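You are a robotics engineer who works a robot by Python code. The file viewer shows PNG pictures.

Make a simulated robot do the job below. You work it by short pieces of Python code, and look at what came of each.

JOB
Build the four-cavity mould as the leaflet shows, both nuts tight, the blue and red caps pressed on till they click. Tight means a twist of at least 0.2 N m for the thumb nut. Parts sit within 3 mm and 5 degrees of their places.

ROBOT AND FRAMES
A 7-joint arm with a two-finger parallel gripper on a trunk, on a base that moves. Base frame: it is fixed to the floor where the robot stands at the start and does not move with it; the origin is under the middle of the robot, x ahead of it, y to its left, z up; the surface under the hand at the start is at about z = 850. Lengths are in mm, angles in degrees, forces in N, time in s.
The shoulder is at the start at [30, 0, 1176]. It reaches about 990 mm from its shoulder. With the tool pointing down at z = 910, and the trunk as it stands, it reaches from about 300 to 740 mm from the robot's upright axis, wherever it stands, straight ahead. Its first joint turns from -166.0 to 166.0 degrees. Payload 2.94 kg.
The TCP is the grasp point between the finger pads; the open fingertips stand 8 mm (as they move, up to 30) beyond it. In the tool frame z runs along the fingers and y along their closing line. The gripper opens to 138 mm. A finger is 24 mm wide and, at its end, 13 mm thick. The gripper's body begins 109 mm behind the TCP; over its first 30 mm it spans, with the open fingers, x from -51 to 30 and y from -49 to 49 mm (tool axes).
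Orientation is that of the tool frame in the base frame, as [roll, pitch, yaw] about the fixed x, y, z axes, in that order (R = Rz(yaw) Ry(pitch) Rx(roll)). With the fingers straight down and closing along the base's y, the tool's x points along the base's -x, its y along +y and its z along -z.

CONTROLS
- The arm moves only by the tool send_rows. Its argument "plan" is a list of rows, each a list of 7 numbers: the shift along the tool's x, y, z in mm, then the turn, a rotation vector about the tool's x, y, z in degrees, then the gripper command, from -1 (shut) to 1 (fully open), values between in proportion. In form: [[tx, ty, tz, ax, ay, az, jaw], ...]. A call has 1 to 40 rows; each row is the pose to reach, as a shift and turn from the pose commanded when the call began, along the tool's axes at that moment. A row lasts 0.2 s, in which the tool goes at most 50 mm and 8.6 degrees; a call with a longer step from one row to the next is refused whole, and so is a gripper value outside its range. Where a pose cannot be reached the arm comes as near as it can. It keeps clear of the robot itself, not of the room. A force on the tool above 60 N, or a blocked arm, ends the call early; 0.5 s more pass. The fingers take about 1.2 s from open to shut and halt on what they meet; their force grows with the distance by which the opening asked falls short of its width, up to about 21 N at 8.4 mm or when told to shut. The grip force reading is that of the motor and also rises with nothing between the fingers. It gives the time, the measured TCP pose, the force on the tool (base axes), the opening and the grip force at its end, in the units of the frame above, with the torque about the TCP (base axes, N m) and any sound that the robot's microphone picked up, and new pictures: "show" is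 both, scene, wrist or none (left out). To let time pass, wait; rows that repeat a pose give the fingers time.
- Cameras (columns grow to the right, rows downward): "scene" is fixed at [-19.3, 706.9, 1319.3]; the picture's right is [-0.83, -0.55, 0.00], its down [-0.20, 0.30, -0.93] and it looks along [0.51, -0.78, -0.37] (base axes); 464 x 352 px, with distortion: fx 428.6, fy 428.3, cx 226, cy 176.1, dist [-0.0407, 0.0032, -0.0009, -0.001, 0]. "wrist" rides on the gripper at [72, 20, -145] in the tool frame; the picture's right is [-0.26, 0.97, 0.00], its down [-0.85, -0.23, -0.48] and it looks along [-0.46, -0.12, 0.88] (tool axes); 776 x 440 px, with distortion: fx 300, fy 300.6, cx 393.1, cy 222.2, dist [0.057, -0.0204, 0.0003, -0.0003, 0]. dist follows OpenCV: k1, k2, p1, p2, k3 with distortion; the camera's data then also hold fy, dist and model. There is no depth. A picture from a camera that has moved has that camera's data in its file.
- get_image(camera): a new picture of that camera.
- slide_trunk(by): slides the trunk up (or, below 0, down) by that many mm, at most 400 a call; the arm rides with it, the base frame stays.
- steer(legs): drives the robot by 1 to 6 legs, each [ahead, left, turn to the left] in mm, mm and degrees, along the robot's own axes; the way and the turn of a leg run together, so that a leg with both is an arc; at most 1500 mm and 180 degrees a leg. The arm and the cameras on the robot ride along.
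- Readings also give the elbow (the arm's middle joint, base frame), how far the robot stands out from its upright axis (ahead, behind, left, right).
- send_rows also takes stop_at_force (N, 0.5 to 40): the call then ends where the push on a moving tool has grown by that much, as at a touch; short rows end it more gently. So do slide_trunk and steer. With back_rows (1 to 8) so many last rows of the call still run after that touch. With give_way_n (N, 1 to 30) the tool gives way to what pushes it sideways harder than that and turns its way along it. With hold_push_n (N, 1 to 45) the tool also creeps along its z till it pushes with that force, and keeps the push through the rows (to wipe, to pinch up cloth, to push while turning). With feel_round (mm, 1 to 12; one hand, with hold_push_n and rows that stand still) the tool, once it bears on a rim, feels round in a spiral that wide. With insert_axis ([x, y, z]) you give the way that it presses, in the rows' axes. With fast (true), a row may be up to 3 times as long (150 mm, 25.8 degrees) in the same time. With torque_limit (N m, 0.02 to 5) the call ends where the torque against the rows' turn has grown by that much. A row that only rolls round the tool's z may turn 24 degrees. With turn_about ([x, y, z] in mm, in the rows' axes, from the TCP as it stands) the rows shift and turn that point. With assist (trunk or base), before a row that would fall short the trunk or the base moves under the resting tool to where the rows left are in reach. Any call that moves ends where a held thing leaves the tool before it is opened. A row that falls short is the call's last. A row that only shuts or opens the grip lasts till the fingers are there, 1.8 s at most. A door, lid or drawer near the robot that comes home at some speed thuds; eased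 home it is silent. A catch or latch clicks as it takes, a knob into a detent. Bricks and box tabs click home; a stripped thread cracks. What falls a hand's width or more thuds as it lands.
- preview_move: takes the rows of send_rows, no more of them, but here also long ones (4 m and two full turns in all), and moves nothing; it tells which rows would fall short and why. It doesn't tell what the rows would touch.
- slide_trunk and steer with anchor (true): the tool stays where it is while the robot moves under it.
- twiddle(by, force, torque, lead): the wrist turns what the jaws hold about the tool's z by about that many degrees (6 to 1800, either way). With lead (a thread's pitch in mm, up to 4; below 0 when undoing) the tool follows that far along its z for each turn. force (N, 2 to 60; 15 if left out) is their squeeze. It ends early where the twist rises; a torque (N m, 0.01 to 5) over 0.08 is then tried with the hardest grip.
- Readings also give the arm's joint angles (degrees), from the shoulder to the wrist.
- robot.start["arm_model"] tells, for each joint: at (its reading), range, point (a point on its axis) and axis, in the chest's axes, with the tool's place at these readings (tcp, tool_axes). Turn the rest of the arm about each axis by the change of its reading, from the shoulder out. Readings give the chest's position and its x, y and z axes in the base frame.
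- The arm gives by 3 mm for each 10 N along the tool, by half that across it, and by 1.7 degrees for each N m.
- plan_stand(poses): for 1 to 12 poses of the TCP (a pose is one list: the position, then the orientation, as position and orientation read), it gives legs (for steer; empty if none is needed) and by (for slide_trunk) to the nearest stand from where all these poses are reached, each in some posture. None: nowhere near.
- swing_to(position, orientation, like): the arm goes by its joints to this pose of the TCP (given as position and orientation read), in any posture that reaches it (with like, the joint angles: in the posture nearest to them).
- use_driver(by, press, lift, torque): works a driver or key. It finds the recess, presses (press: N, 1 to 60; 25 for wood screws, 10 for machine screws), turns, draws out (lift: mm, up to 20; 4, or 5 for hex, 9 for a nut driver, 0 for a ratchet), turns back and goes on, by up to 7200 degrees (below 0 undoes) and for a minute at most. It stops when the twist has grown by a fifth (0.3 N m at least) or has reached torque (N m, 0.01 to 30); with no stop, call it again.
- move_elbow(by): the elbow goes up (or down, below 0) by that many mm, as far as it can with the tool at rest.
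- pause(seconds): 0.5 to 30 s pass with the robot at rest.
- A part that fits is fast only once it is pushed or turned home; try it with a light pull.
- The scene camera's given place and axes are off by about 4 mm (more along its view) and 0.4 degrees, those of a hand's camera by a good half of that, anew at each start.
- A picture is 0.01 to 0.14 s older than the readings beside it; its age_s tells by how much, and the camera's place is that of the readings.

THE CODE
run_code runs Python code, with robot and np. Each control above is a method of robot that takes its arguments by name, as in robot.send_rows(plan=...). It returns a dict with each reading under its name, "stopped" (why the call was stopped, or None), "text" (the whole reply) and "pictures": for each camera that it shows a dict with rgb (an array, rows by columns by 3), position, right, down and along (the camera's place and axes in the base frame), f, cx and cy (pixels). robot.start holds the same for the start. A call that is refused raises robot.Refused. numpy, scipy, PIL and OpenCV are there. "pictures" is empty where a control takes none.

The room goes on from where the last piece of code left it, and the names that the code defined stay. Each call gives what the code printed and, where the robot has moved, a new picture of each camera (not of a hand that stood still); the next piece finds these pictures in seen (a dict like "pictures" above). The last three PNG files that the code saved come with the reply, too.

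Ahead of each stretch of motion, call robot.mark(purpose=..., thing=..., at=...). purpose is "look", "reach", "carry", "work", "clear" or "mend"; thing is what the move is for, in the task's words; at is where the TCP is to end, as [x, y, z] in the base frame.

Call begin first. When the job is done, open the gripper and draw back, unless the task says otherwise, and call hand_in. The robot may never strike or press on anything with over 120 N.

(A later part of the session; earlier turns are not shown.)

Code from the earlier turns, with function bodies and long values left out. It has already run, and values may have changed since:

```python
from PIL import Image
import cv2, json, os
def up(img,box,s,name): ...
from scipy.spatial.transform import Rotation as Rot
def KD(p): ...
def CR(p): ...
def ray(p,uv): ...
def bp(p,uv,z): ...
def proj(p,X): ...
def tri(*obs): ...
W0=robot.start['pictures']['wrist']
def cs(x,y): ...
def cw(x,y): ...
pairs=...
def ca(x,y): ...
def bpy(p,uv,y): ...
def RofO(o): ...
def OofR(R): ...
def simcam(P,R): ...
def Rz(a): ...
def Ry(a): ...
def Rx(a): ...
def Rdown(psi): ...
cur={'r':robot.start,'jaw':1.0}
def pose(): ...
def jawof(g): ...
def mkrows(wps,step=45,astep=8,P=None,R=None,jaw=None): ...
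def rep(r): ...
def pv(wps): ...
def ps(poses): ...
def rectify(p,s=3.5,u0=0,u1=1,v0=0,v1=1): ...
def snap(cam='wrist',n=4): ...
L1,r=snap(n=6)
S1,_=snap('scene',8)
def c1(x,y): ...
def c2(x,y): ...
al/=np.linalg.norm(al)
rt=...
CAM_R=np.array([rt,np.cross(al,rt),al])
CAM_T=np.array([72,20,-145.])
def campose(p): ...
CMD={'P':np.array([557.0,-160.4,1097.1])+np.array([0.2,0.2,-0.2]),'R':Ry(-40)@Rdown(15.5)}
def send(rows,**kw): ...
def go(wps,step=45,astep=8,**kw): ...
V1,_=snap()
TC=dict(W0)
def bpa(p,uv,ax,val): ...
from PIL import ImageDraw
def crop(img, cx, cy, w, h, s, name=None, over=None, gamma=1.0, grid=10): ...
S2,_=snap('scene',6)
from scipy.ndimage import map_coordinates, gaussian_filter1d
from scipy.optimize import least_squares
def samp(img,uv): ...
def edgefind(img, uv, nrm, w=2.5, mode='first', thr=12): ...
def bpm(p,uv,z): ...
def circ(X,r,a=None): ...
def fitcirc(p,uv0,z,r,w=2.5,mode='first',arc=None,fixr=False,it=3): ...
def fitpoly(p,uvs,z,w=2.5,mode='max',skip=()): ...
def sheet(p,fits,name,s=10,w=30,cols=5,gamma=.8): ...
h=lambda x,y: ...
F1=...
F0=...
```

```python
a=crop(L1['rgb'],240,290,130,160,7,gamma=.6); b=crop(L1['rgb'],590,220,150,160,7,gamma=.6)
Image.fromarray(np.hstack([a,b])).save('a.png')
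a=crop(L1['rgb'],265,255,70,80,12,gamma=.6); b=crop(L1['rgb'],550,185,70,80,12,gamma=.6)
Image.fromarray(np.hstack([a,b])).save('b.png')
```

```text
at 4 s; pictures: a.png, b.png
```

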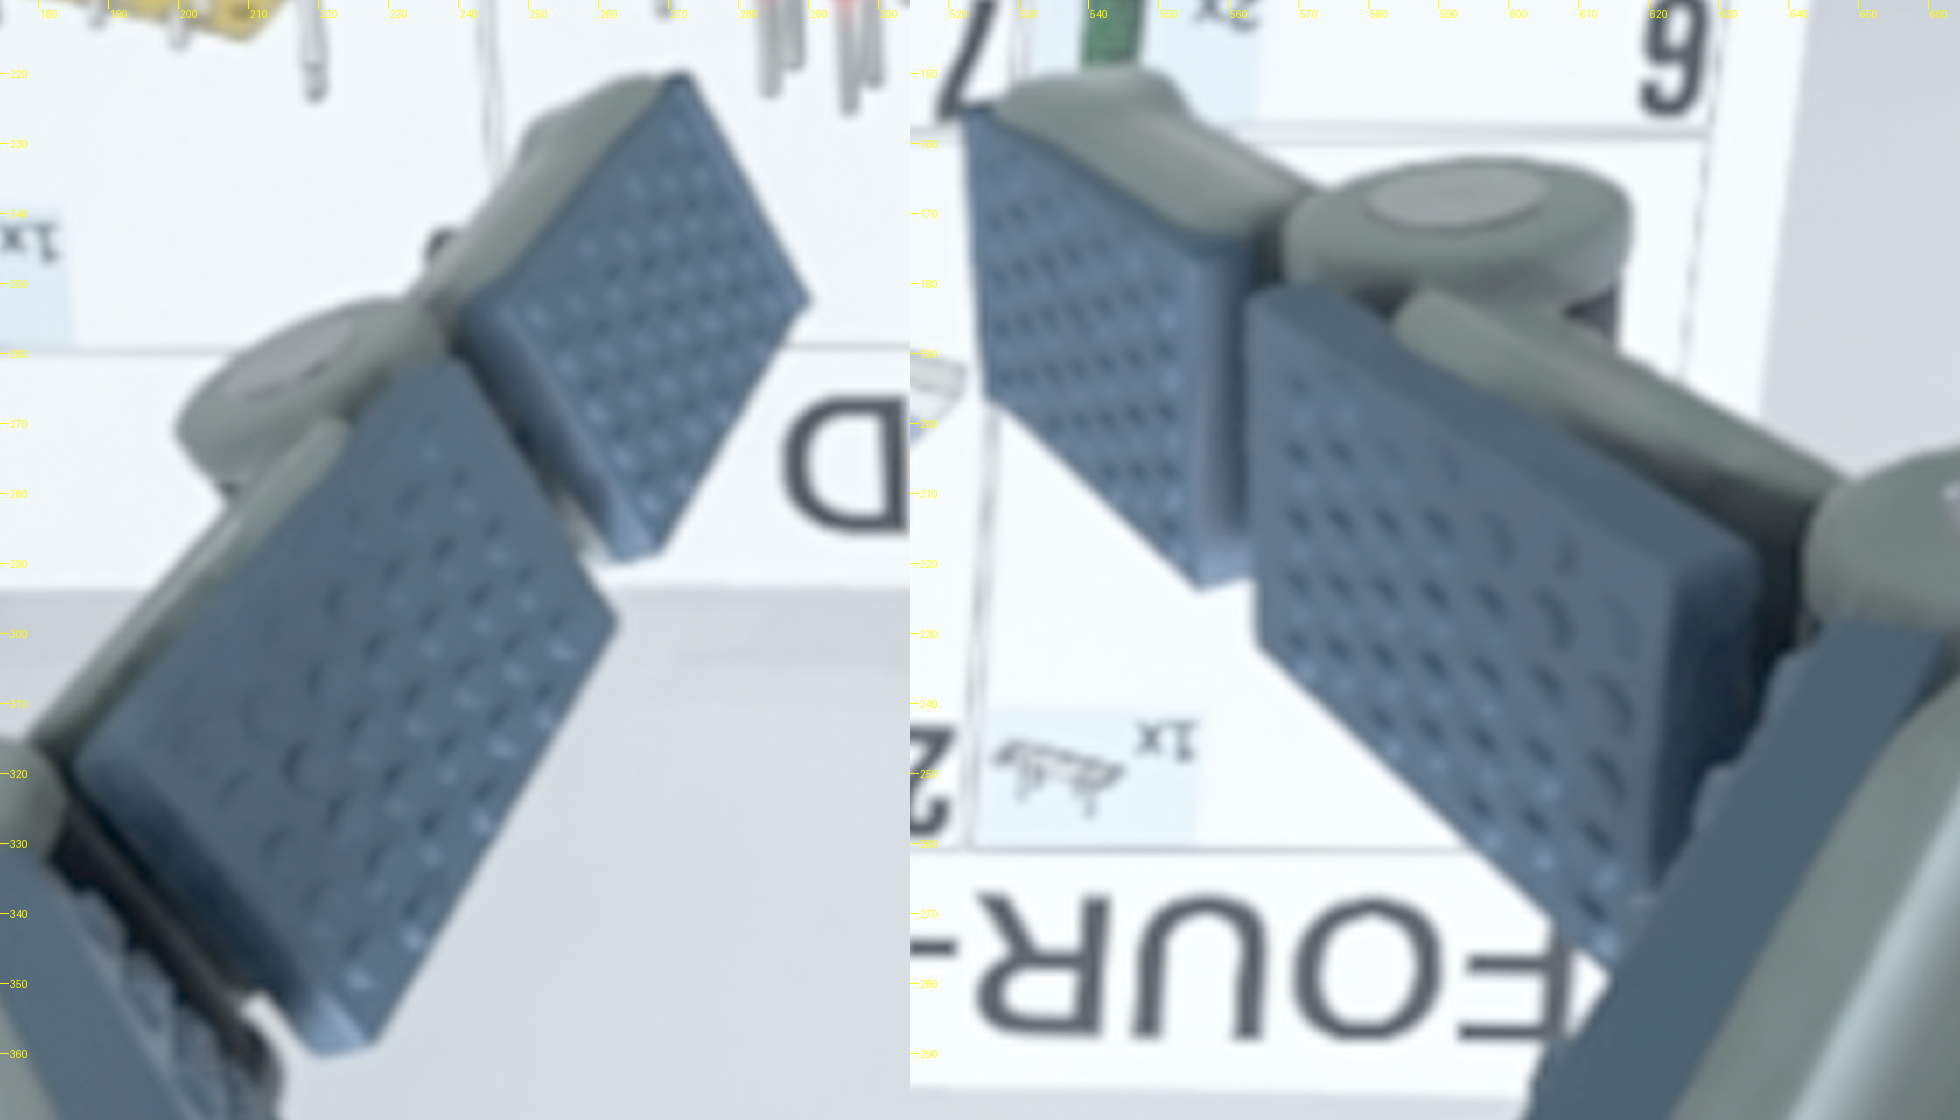

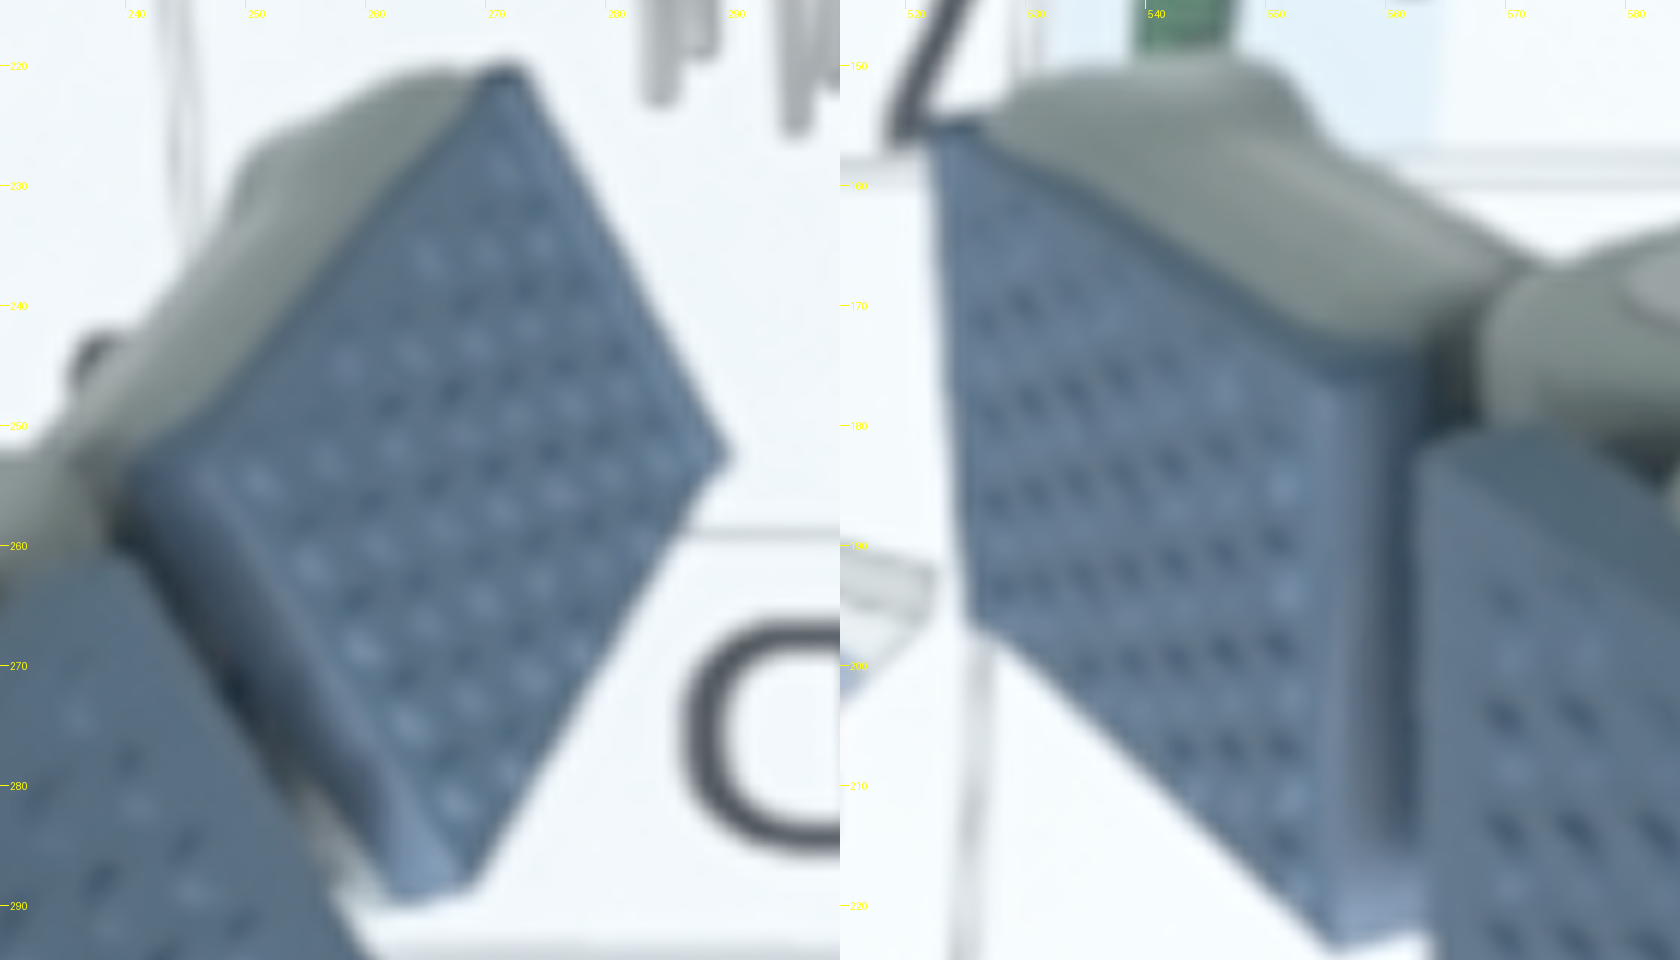

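```python
LIN=(255*(np.arange(256)/255.)**2.2).astype(np.float32)
def samp(img,uv):
    uv=np.asarray(uv); sh=uv.shape[:-1]; u=uv.reshape(-1,2)
    f=LIN[img]
    o=np.stack([map_coordinates(f[...,c],[u[:,1],u[:,0]],order=1,mode='nearest') for c in range(3)],-1).reshape(*sh,3)
    return o*(160/(o.max(axis=(-1,-2),keepdims=True)+8))
def refit(p,F,**kw): return {k:fitcirc(p,f['uv'],f['X'][2],f['r'],w=1.6,**kw) for k,f in F.items()}
F0=refit(W0,{k:v for k,v in F0.items() if 'disc' not in k}); F1=refit(V1,F1)
FS={k:fitcirc(S1,cs(*uv),z,r,w=1.5) for k,(uv,z,r) in dict(bL=((521,553),861,4.3),bR=((637,454),861,4.3),b1=((581,532),861,7),b2=((529,513),861,7),b3=((631,488),861,7),b4=((580,470),861,7),
 kL=((462,413),864,5),kR=((646,290),864,5),k1=((558,371),864,9),k2=((515,355),864,9),k4=((561,325),864,9),gL=((671,387),872,5),gR=((828,268),872,5),g3=((796,316),872,10),blkL=((167,243),904,5),blkR=((1013,74),904,5)).items()}
sheet(S1,FS,'a.png',w=20,s=12,cols=6)
VIEWS={}   # name -> dict(p, P, R, obs{name:(uv,sigma)})
def avgpose(p,r):
    P2,R2=campose(p); P1=np.array(r['position'],float); R1=RofO(r['orientation'])
    return (P1+P2)/2, R1@Rot.from_rotvec(Rot.from_matrix(R1.T@R2).as_rotvec()/2).as_matrix()
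def addview(n,p,r,obs):
    P,R=avgpose(p,r); VIEWS[n]=dict(p=p,P=P,R=R,obs=obs,rd=r)
addview('W0',W0,robot.start,{k:(f['uv'],.15) for k,f in F0.items() if k!='nut1'})
addview('V1',V1,cur['r'],{k:(f['uv'],.15) for k,f in F1.items() if k!='bdisc'})
addview('L1',L1,dict(position=[556.7,-161.8,1092.3],orientation=[-167.1,37.9,-160.1]),{'blkL':(fitcirc(L1,c2(351,772),904,5,w=1.5)['uv'],.2),'bushD':(c2(755,585),.5),'bk1':(c2(622,690),.5),'bk2':(c2(226,713),.5)})
SOBS={k:(f['uv'],.15) for k,f in FS.items()}
for k in ['blue stud','longL top','longR top','shortL top','shortR top','spring1','spring2','bushA','bluecap','baseFL','baseBL','baseFR','red stud','nut1','bushB','bushC','pin1','pin4']:
    SOBS[k]=(cs(*pairs[k][0]),.6); VIEWS['W0']['obs'][k]=(cw(*pairs[k][1]),.6)
SOBS['nut2']=(cs(1189,195),.6); SOBS['bushD']=(c1(186,505),.5); SOBS['redcap']=(c1(672,298),.5);SOBS['bk1']=(c1(355,308),.5);SOBS['bk2']=(c1(556,197),.5)
for k,uv in {'blue stud':(372,446),'longL top':(199,657),'shortL top':(278,635),'shortR top':(267,762),'spring1':(441,309),'spring2':(278,313),'bushA':(383,37),'bluecap':(807,272),'baseFL':(296,372),'baseBL':(484,436),'bushD':(1290,449),'redcap':(1100,613),'bk1':(1254,542),'bk2':(1172,632)}.items():
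    VIEWS['V1']['obs'][k]=(h(*uv),.7)
GROUPS={'zb':['bL','bR','b1','b2','b3','b4'],'zk':['kL','kR','k1','k2','k3','k4'],'zg':['gL','gR','g1','g2','g3','g4'],'zy':['yL','yR','y1','y2','y3','y4'],'zbase':['baseFL','baseBL','baseFR','baseBR'],'zblk':['blkL','blkR','bk1','bk2'],'zbush':['bushA','bushB','bushC','bushD'],'zcap':['bluecap','redcap'],'zspr':['spring1','spring2'],'zlong':['longL top','longR top'],'zshort':['shortL top','shortR top']}
FING=[ # (fn of params -> tool point, uv, sigma)
 (lambda q:(q[0],-69.2-q[1],q[2]),(273.0,219.3)),(lambda q:(-q[0],-69.2-q[1],q[2]),(290.8,252.5)),(lambda q:(q[0],69.2+q[1],q[2]),(521.8,154.5)),(lambda q:(-q[0],69.2+q[1],q[2]),(525.3,197)),
 (lambda q:(-q[0],-69.2-q[1],q[3]),(269,289)),(lambda q:(-q[0],69.2+q[1],q[3]),(555.5,224)),
 (lambda q:(q[4],-69.2-q[5],q[2]-q[6]),(216.5,260.7)),(lambda q:(q[4],69.2+q[5],q[2]-q[6]),(592.5,167.3)),
 (lambda q:(q[0],-19.9-q[1],q[7]),(357.3,184.3)),(lambda q:(-q[0],-19.9-q[1],q[7]),(369.2,216.5)),(lambda q:(q[0],19.9+q[1],q[7]),(422.0,166.3)),
 (lambda q:(q[4],-19.9-q[5],q[7]-q[6]),(325.5,215)),(lambda q:(q[4],19.9+q[5],q[7]-q[6]),(455.7,181.0))]
def mkcam(base,C,M):
    p=dict(base); p['position']=C; p['right'],p['down'],p['along']=M; return p
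def fproj(K,D,C,M,X):
    Y=(X-C)@M.T; x=Y[:,0]/Y[:,2]; y=Y[:,1]/Y[:,2]; r2=x*x+y*y; g=1+D[0]*r2+D[1]*r2*r2
    return np.c_[K[0,0]*(x*g+2*D[2]*x*y+D[3]*(r2+2*x*x))+K[0,2],K[1,1]*(y*g+D[2]*(r2+2*y*y)+2*D[3]*x*y)+K[1,2]]
rv=lambda v:Rot.from_rotvec(v,degrees=True).as_matrix()
MAP={}; CAL={}; EXTRA=[]
def BA(verbose=True):
    cnt={}
    for v in VIEWS.values():
        for k in v['obs']: cnt.setdefault(k,[]).append((v['p'],v['obs'][k][0]))
    for k in SOBS: cnt.setdefault(k,[]).append((S1,SOBS[k][0]))
    names=list(cnt); ix={k:i for i,k in enumerate(names)}
    X0=np.array([MAP[k] if k in MAP else (tri(*cnt[k])[0] if len(cnt[k])>1 else bp(*cnt[k][0],860)) for k in names])
    vn=list(VIEWS); KW,DW=KD(W0); KS,DS=KD(S1)
    pre=[(np.array([ix[k] for k in v['obs']]),np.array([o[0] for o in v['obs'].values()],float),np.array([o[1] for o in v['obs'].values()])[:,None]) for v in list(VIEWS.values())+[dict(obs=SOBS)]]
    gi=[[ix[k] for k in g if k in ix] for g in GROUPS.values()]; gi=[g for g in gi if len(g)>1]
    fuv=np.array([f[1] for f in FING]); MS=CR(S1)
    def un(x):
        return x[:6],x[6:12],x[12:20],x[20:20+6*len(vn)].reshape(-1,6),x[20+6*len(vn):].reshape(-1,3)
    def res(x,full=False):
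        he,s,q,vp,X=un(x); ct=CAM_T+he[:3]; cr=CAM_R@rv(he[3:]).T; o=[]; pr=[he[:3]/2.3,he[3:]/.25,s[:3]/4.5,s[3:]/.4,[(q[0]-11.7)/.6,q[1]/.7,(q[2]-8)/1,(q[7]-30)/1]]
        for i,n in enumerate(vn):
            v=VIEWS[n]; R=rv(vp[i,3:])@v['R']; I,U,S=pre[i]
            o.append((fproj(KW,DW,v['P']+vp[i,:3]+R@ct,cr@R.T,X[I])-U)/S); pr+=[vp[i,:3]/.7,vp[i,3:]/.1]
        I,U,S=pre[-1]; o.append((fproj(KS,DS,S1['position']+s[:3],MS@rv(s[3:]).T,X[I])-U)/S)
        o.append((fproj(KW,DW,ct,cr,np.array([f[0](q) for f in FING]))-fuv)/.6)
        if full: return o
        for g in gi: pr.append((X[g,2]-X[g,2].mean())/.1)
        pr.append((X-X0).ravel()/100)
        for e in EXTRA: pr.append(np.atleast_1d(e(lambda k:X[ix[k]])))
        o=np.concatenate([a.ravel() for a in o]); o=np.sign(o)*np.sqrt(2*2.25*(np.sqrt(1+o*o/2.25)-1))
        return np.concatenate([o]+[np.ravel(a) for a in pr])
    x0=np.r_[CAL.get('he',np.zeros(6)),CAL.get('s',np.zeros(6)),CAL.get('q',[12,0,8,-15,13,10,25,30]),np.concatenate([VIEWS[n].get('d',np.zeros(6)) for n in vn]),X0.ravel()]
    S=least_squares(res,x0,method='lm',max_nfev=20000); he,s,q,vp,X=un(S.x); sd=np.sqrt(np.diag(np.linalg.pinv(S.jac.T@S.jac)))
    CAL.update(he=he,s=s,q=q,ct=CAM_T+he[:3],cr=CAM_R@rv(he[3:]).T)
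    for k in names: MAP[k]=X[ix[k]].copy()
    for i,n in enumerate(vn):
        v=VIEWS[n]; v['d']=vp[i]; v['Pt']=v['P']+vp[i,:3]; v['Rt']=rv(vp[i,3:])@v['R']; v['cam']=mkcam(v['p'],v['Pt']+v['Rt']@CAL['ct'],CAL['cr']@v['Rt'].T)
    CAL['scene']=mkcam(S1,S1['position']+s[:3],MS@rv(s[3:]).T)
    if verbose:
        print('he',he,'sd',sd[:6]); print('scene',s,'q',q)
        o=res(S.x,True)
        for i,n in enumerate(vn+['scene','fing']):
            ks=list(VIEWS[n]['obs']) if n in VIEWS else list(SOBS) if n=='scene' else list(range(len(FING)))
            print(n,vp[i] if n in VIEWS else '','rms',np.sqrt((o[i]**2).mean()).round(2),[(k,e.round(1).tolist()) for k,e in zip(ks,o[i]) if abs(e).max()>2.5])
BA()
for k,v in MAP.items(): print(k,v)
```

```text
he [-1.32 -1.86 -0.08 -0.01  0.22  0.41] sd [0.47 0.31 0.92 0.08 0.13 0.08]
scene [ 7.86 -7.84  3.3   0.45  0.66 -0.09] q [ 11.71   0.91   8.24 -25.37  13.18  13.8   37.37  29.71]
W0 [-0.02 -0.56 -0.22 -0.02  0.04 -0.04] rms 0.45 []
V1 [-0.03  0.57  0.17 -0.01 -0.04  0.01] rms 0.62 []
L1 [-0.15  0.19 -0.02 -0.    0.01  0.01] rms 0.75 []
scene  rms 2.07 [('b1', [-5.4, -2.6]), ('b3', [-5.4, -2.7]), ('kR', [-5.9, 3.9]), ('k2', [8.0, 2.5]), ('k4', [5.2, -1.5]), ('gR', [-2.4, 3.8]), ('g3', [-1.1, -2.6]), ('blkR', [-4.0, 0.5]), ('longR top', [2.7, -1.4]), ('bushA', [-1.3, 2.5]), ('bk2', [0.4, -2.6])]
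fing  rms 1.24 [(3, [-0.4, -3.3]), (10, [3.3, 0.7])]
bL [394.39 227.77 859.14]
bR [397.92 135.75 859.08]
b1 [381.27 201.21 859.1 ]
b2 [409.41 202.24 859.16]
b3 [382.77 161.12 859.09]
b4 [410.95 162.28 859.11]
kL [488.41 157.42 860.37]
gL [408.92  90.19 868.59]
gR [407.73 -68.59 868.67]
yL [ 350.65 -217.96  859.93]
yR [ 339.54 -308.61  859.93]
y1 [ 333.87 -242.07  859.93]
y2 [ 361.54 -245.35  859.93]
y3 [ 329.11 -281.55  859.93]
y4 [ 356.74 -284.76  859.93]
blkR [ 414.36 -337.95  902.21]
nut2 [ 271.94 -296.33  859.92]
blue stud [306.31  64.52 877.47]
longL top [306.63  28.36 965.87]
longR top [ 306.14 -130.66  965.84]
shortL top [306.25  -4.91 926.78]
shortR top [306.96 -96.25 926.77]
spring1 [325.72 142.76 882.73]
spring2 [270.13 115.16 882.73]
bushA [290.24 222.63 872.71]
bluecap [451.48 211.32 863.18]
baseFL [267.52  80.23 865.99]
baseBL [345.71  81.25 865.96]
baseFR [ 267.81 -181.11  865.97]
red stud [ 306.12 -167.05  874.06]
nut1 [ 489.22 -126.96  859.47]
bushB [ 266.76 -228.77  872.72]
bushC [ 273.78 -345.07  872.72]
pin1 [ 468.82 -197.29  921.27]
pin4 [ 468.78 -305.66  920.6 ]
kR [489.2   -0.84 860.39]
k1 [474.7   98.1  860.38]
k2 [503.07  98.21 860.42]
k4 [503.15  58.3  860.39]
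g3 [394.4   -8.55 868.58]
blkL [691.65 164.66 902.23]
bushD [681.89 231.44 872.74]
redcap [680.46 109.   863.18]
bk1 [674.45 192.26 902.16]
bk2 [679.21 135.77 902.15]
at 4 s; pictures: a.png
```

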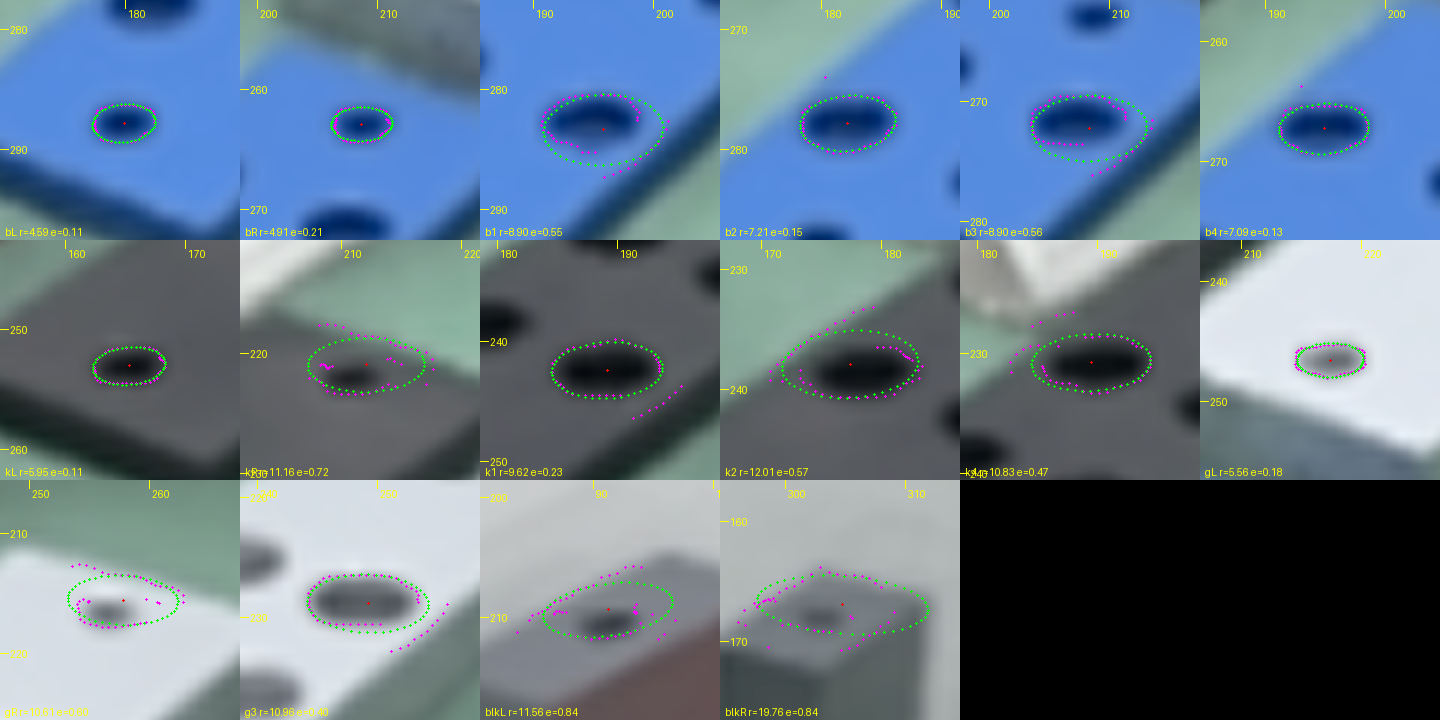

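```python
def edgefind(img,uv,nrm,w=2.5,mode='first',thr=10):
    t=np.arange(w+1,-w-1.01,-.2)
    C=samp(img,uv[:,None,:]+t[None,:,None]*nrm[:,None,:])
    D=gaussian_filter1d(C,2.0,axis=1,order=1)/.2
    G=np.linalg.norm(D,axis=2)
    if isinstance(mode,(tuple,list)):   # (pick, colour direction of change going inward)
        d=np.array(mode[1],float); G=np.maximum(D@(d/np.linalg.norm(d)),0); mode=mode[0]
    off=np.full(len(uv),np.nan); st=np.zeros(len(uv))
    for i,g in enumerate(G):
        pk=[k for k in range(3,len(t)-3) if g[k]>=g[k-1] and g[k]>g[k+1] and g[k]>thr*.5]
        if not pk: continue
        m=max(g[k] for k in pk)
        if mode=='first': k=[k for k in pk if g[k]>.45*m][0]
        elif mode=='last': k=[k for k in pk if g[k]>.45*m][-1]
        elif mode=='near': k=min([k for k in pk if g[k]>.25*m],key=lambda k:abs(t[k]))
        else: k=max(pk,key=lambda k:g[k])
        a,b,c=g[k-1:k+2]; off[i]=t[k]-.2*.5*(a-c)/(a-2*b+c); st[i]=b
    return off,st
DARK=('near',(-1,-1,-1))
FS={k:fitcirc(S1,cs(*uv),z,r,w=.8,mode=DARK,fixr=True) for k,(uv,z,r) in dict(bL=((521,553),861,4.6),bR=((637,454),861,4.6),b1=((581,532),861,7.3),b2=((529,513),861,7.3),b3=((631,488),861,7.3),b4=((580,470),861,7.3),
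 kL=((462,413),864,5.7),kR=((646,290),864,5.7),k1=((558,371),864,9.3),k2=((515,355),864,9.3),k4=((561,325),864,9.3),gL=((671,387),872,5.6),gR=((828,268),872,5.6),g3=((796,316),872,10.2),blkL=((167,243),904,5.7),blkR=((1013,74),904,5.7)).items()}
sheet(S1,FS,'a.png',w=20,s=12,cols=6)
SOBS.update({k:(f['uv'],.2) for k,f in FS.items()})
BA()
for k,v in MAP.items(): print(k,v,end='; ')
```

```text
he [-1.11 -1.64 -0.04  0.07  0.14  0.4 ] sd [0.47 0.31 0.92 0.08 0.13 0.08]
scene [ 5.26 -3.84  0.31  0.19  0.37 -0.21] q [ 11.71   0.93   8.18 -25.4   13.24  13.81  37.37  29.63]
W0 [ 0.06 -0.18  0.01 -0.01  0.    0.02] rms 0.34 []
V1 [-0.1   0.34  0.22 -0.02 -0.02 -0.  ] rms 0.53 []
L1 [-0.08 -0.07 -0.24 -0.03  0.02 -0.01] rms 0.69 []
scene  rms 0.59 []
fing  rms 1.25 [(3, [-0.3, -3.1]), (10, [3.4, 0.6])]
bL [394.27 227.45 859.75]; bR [397.77 135.48 859.75]; b1 [381.27 200.92 859.78]; b2 [409.26 201.95 859.8 ]; b3 [382.76 160.87 859.79]; b4 [410.8  162.02 859.77]; kL [488.09 157.24 861.28]; gL [408.76  89.97 869.28]; gR [408.26 -68.15 869.26]; yL [ 351.35 -217.82  860.18]; yR [ 340.38 -308.54  860.18]; y1 [ 334.59 -241.96  860.18]; y2 [ 362.31 -245.21  860.18]; y3 [ 329.89 -281.47  860.18]; y4 [ 357.57 -284.66  860.18]; blkR [ 416.   -338.02  901.63]; nut2 [ 272.26 -295.86  862.46]; blue stud [306.14  64.18 878.  ]; longL top [306.46  28.13 966.47]; longR top [ 306.21 -130.62  966.45]; shortL top [306.11  -5.16 927.59]; shortR top [306.77 -96.51 927.59]; spring1 [325.55 142.46 883.04]; spring2 [269.93 114.79 883.04]; bushA [290.14 222.28 873.01]; bluecap [451.23 211.03 864.1 ]; baseFL [267.43  79.87 866.61]; baseBL [345.57  80.96 866.59]; baseFR [ 267.87 -181.37  866.6 ]; red stud [ 305.84 -167.19  876.03]; nut1 [ 488.04 -127.08  862.43]; bushB [ 267.06 -228.99  873.02]; bushC [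 274.23 -345.35  873.02]; pin1 [ 467.2  -197.01  924.66]; pin4 [ 466.6  -304.39  925.  ]; kR [488.97  -0.67 861.28]; k1 [474.42  97.96 861.29]; k2 [502.61  98.13 861.29]; k4 [502.78  58.1  861.29]; g3 [394.33  -8.91 869.27]; blkL [692.23 164.09 901.67]; bushD [682.14 230.35 873.03]; redcap [679.74 108.82 864.11]; bk1 [675.06 191.6  901.61]; bk2 [679.79 135.08 901.6 ];
at 4 s; pictures: a.png
```

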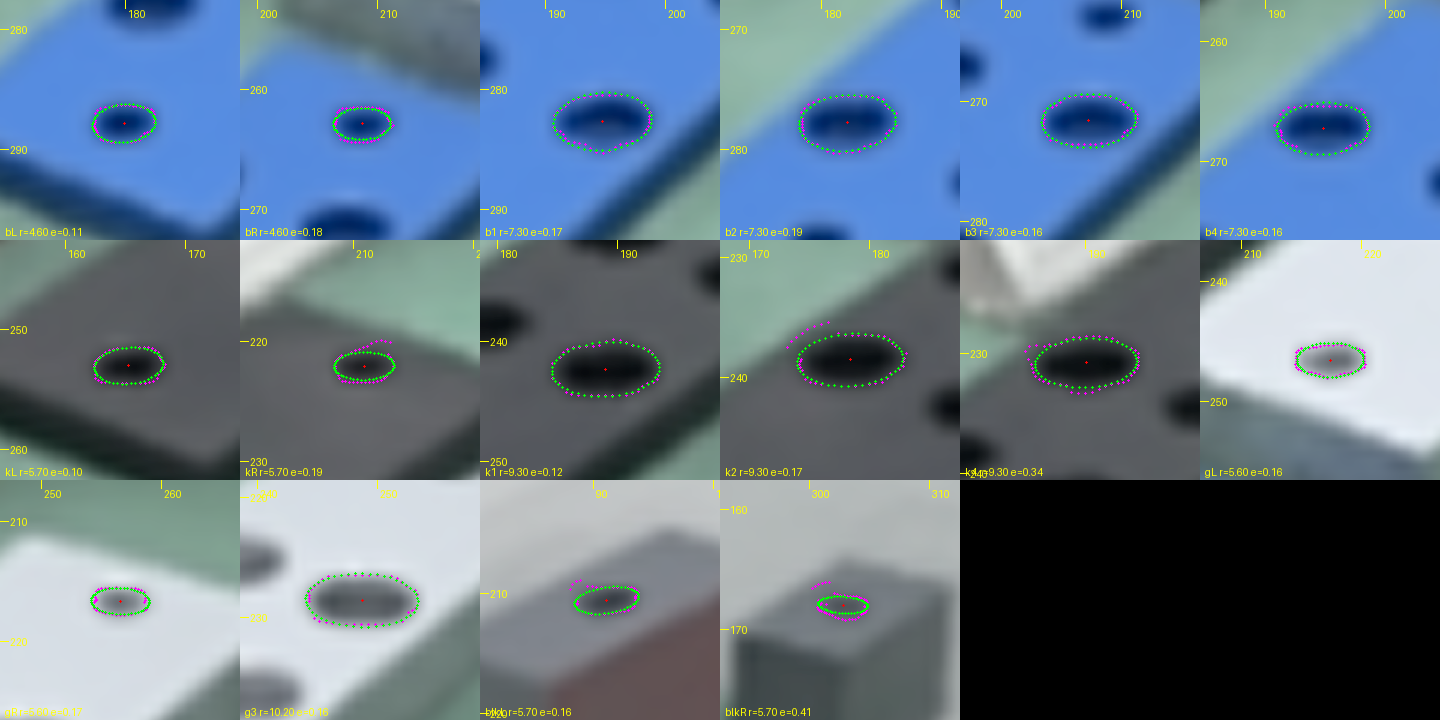

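```python
C1=VIEWS['V1']['cam']; CS=CAL['scene']
f=fitcirc(C1,h(807,272),864,7.5,mode=('first',(-1,-1,1)),arc=(60,300)); print(f['X'],f['r'],f['res'])
ov=lambda c:[(proj(c,circ([*MAP['bluecap'][:2],z],7.7)),col) for z,col in [(864,(255,0,0)),(851,(255,255,0))]]
a=crop(C1['rgb'],403,135,44,44,14,over=ov(C1)+[(f['E'],(255,0,255))]); b=crop(S1['rgb'],161,273,22,22,28,over=ov(CS))
ov=lambda c:[(proj(c,circ([*MAP['blue stud'][:2],z],r)),col) for z,r,col in [(878,4,(255,0,0)),(866.6,4,(255,255,0)),(866.6,13,(0,255,0))]]
c=crop(C1['rgb'],192,217,44,44,14,over=ov(C1)); d=crop(S1['rgb'],269,255,22,22,28,over=ov(CS))
Image.fromarray(np.vstack([np.hstack([a,b]),np.hstack([c,d])])).save('a.png')
def vert(X,zs): return [[X[0],X[1],z] for z in zs]
a=crop(S1['rgb'],283,269,26,26,24,over=[(proj(CS,vert(MAP['baseFL'],[866.6,852,850,848])),(255,0,0))])
b=crop(C1['rgb'],600,255,40,40,15.6,over=[(proj(C1,vert(MAP['bk1'],[901.6,852,850,848])),(255,0,0))])
Image.fromarray(np.hstack([a,b])).save('b.png')
```

```text
[451.42 211.02 864.  ] 8.419517720084214 0.08432166513466578
at 4 s; pictures: a.png, b.png
```

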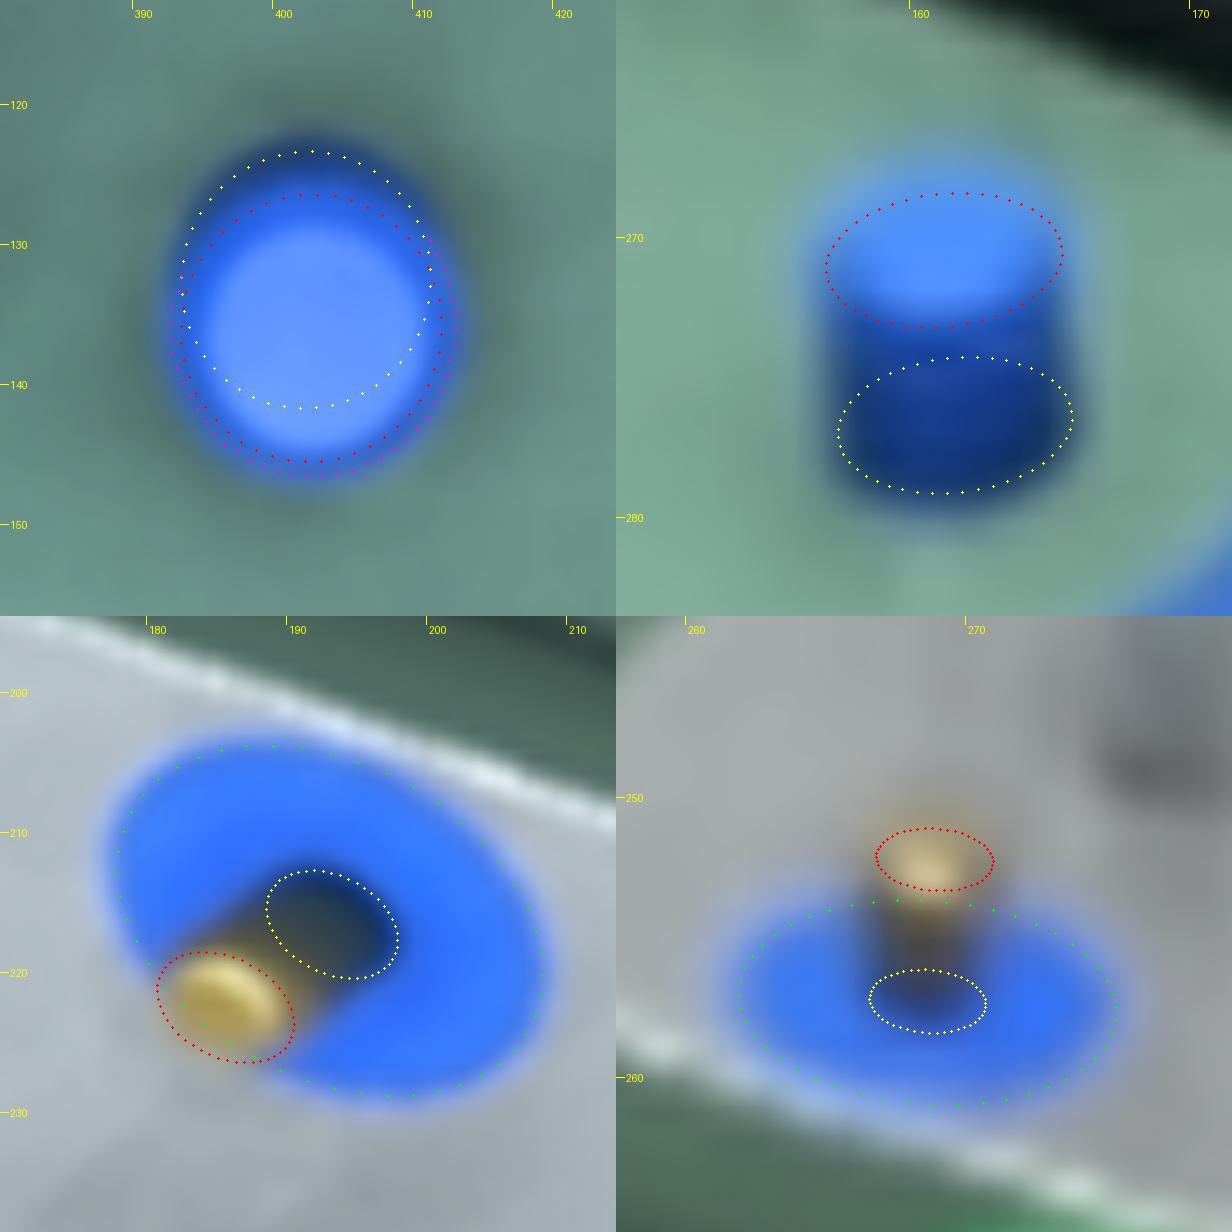

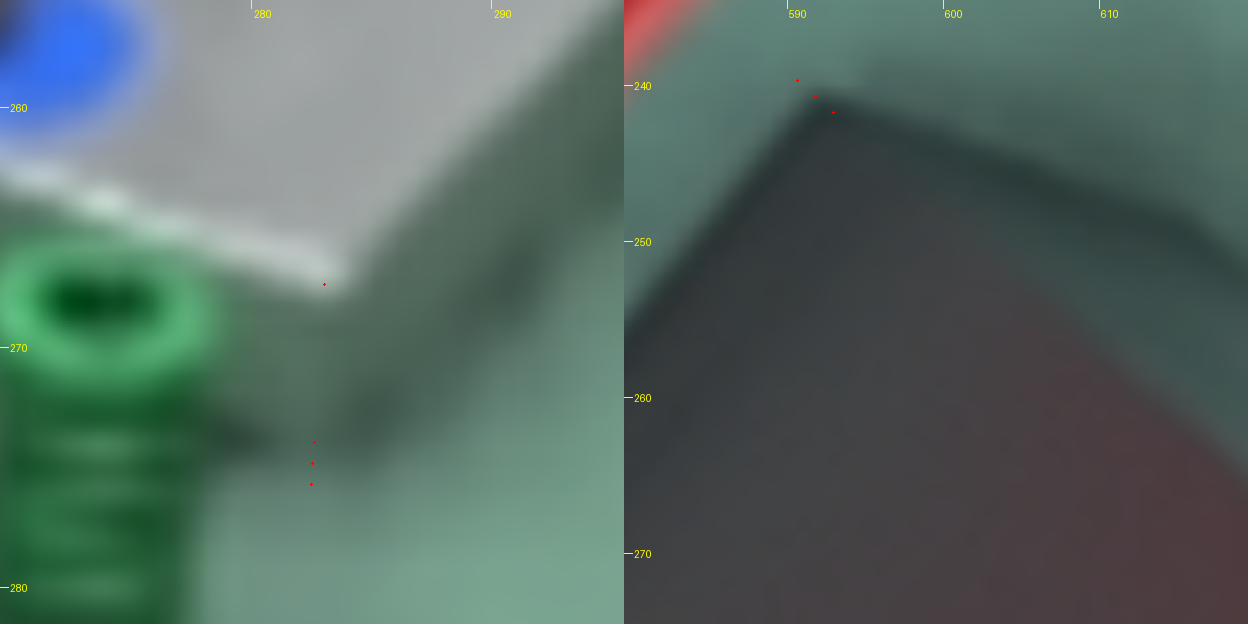

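```python
pb=fitpoly(C1,[h(640,100),h(765,158),h(668,415),h(571,383)],859.75,w=3); print(pb['X'])
RAD={'bL':4.55,'bR':4.55,'b1':7.3,'b2':7.3,'b3':7.3,'b4':7.3,'kL':5.6,'kR':5.6,'k1':9,'k2':9,'k3':9,'k4':9,'gL':5.5,'gR':5.5,'g1':10,'g2':10,'g3':10,'g4':10,'yL':4.4,'yR':4.4,'y1':4.3,'y2':4.3,'y3':4.3,'y4':4.3,'blkL':5.4,'blkR':5.4}
MAP['k3']=MAP['k1']+MAP['k4']-MAP['k2']
gc=(MAP['gL']+MAP['gR'])/2
for k,(dx,dy) in dict(g1=(-14,20),g2=(14,20),g4=(14,-20)).items(): MAP[k]=gc+[dx,dy,0]
for k in GROUPS['zy']: MAP[k]=bp(VIEWS['W0']['cam'],VIEWS['W0']['obs'][k][0],856)
print(np.linalg.norm(MAP['yL']-MAP['yR']))
MODE={}
def toolcam(P,R,base=None): return mkcam(base or W0,P+R@CAL['ct'],CAL['cr']@R.T)
def findfeats(cam,names,w=2.5,tol=.16):
    out={}
    for k in names:
        X=MAP[k]; Y=CR(cam)@(X-cam['position'])
        if Y[2]<40 or abs(Y[0]/Y[2])>1.3 or abs(Y[1]/Y[2])>.8: continue
        q=proj(cam,circ(X,RAD[k]))
        if q[:,0].min()<4 or q[:,0].max()>771 or q[:,1].min()<4 or q[:,1].max()>435: continue
        if np.ptp(q,axis=0).min()<4.5: continue
        try: f=fitcirc(cam,proj(cam,X),X[2],RAD[k],w=w,mode=MODE.get(k,'first'))
        except Exception as e: continue
        d=np.linalg.norm(f['E'][:,None]-proj(cam,circ(f['X'],f['r'],np.linspace(0,6.283,400)))[None],axis=2).min(1)
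        if f['res']<tol and abs(f['r']-RAD[k])<.6 and (d<.5).sum()>=38: out[k]=f
    return out
def solvepose(P,R,obs,sp=.7,sr=.1):
    KW,DW=KD(W0); X=np.array([MAP[k] for k in obs]); U=np.array([o[0] for o in obs.values()]); S=np.array([o[1] for o in obs.values()])[:,None]
    def res(v):
        R2=rv(v[3:])@R; o=((fproj(KW,DW,P+v[:3]+R2@CAL['ct'],CAL['cr']@R2.T,X)-U)/S).ravel()
        return np.r_[np.sign(o)*np.sqrt(2*(np.sqrt(1+o*o)-1)),v[:3]/sp,v[3:]/sr]
    s=least_squares(res,np.zeros(6)); return P+s.x[:3],rv(s.x[3:])@R,s.x,s.fun[:-6]
TRK=[]
def look(n,setcmd=True,names=None,show=None,nimg=4):
    p,_=snap(n=nimg); r=cur['r']; P,R=avgpose(p,r); Pt,Rt=P,R; F={}; obs={}
    for it in range(2):
        F=findfeats(toolcam(Pt,Rt,p),names or list(RAD),w=3 if it==0 else 1.6)
        obs={k:(f['uv'],.2) for k,f in F.items()}
        if obs: Pt,Rt,d,e=solvepose(P,R,obs)
    VIEWS[n]=dict(p=p,P=P,R=R,obs=obs,rd=r,Pt=Pt,Rt=Rt,cam=toolcam(Pt,Rt,p),F=F)
    print(n,'feats',list(obs),'| corr',d if obs else None,'rms',np.sqrt((e**2).mean()).round(2) if obs else None)
    print('   real',Pt,OofR(Rt),'real-cmd',Pt-CMD['P'],Rot.from_matrix(Rt@CMD['R'].T).as_rotvec(degrees=True))
    TRK.append((n,Pt-CMD['P']))
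    if not obs: VIEWS[n]['obs']={}; ALT[n]=VIEWS.pop(n)
    if setcmd: CMD['P'],CMD['R']=Pt.copy(),Rt.copy()
    if show and F: sheet(p,F,show,w=44,s=6,cols=6)
    return toolcam(Pt,Rt,p)
ALT={}
CMD['P'],CMD['R']=VIEWS['V1']['Pt'].copy(),VIEWS['V1']['Rt'].copy(); print(CMD['P'])
r=go([((451.4,211,904),Rdown(-45),jawof(27))],step=30,show='wrist')
C=look('V2',show='a.png')
f=fitcirc(C,proj(C,[451.4,211,865]),865,8.2,mode=('first',(-1,-1,1)),arc=(80,280)); print(f['X'],f['r'],f['res'])
crop(C['rgb'],395,190,160,130,8,'b.png',over=[(f['E'],(255,0,255))])
```

```text
[[368.93 240.3  859.75]
 [418.62 242.21 859.75]
 [422.99 122.62 859.75]
 [373.65 120.79 859.75]]
92.22765777468254
[452.56 193.11 972.53]
t: 5.5 | position: [454.4, 214.1, 907.1] | orientation: [179.9, 0.0, 135.0] | wrist_force: [-0.2, -0.2, -0.1] | torque: [0.01, -0.02, 0.01] | finger_gap: 27.1 | gripper_force: 0.1 | joint angles: [-53.7, 42.4, -34.8, 107.6, 35.8, 41.2, 43.1] | joints allow a turn about the tool's z of: [150.0, -290.0] | trunk travel left (down, up): [-397.0, 57.0]
  meas-cmd [3.  3.1 3.1] [ 0.07 -0.07 -0.  ]
  cam-derived [453.68 212.78 907.05] [179.9   -0.02 134.89]
V2 feats ['bL', 'bR', 'b1', 'b2', 'b3', 'b4', 'kL', 'gL', 'gR', 'g1', 'g2', 'g3', 'g4'] | corr [-0.1  -0.35 -0.57  0.07  0.02  0.09] rms 0.37
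   real [453.94 213.08 906.51] [179.86  -0.08 135.03] real-cmd [2.54 2.08 2.51] [ 0.15 -0.04  0.03]
[451.47 211.11 865.  ] 8.065656254266548 0.1572102463304083
at 5 s; pictures: scene, wrist, a.png, b.png
```

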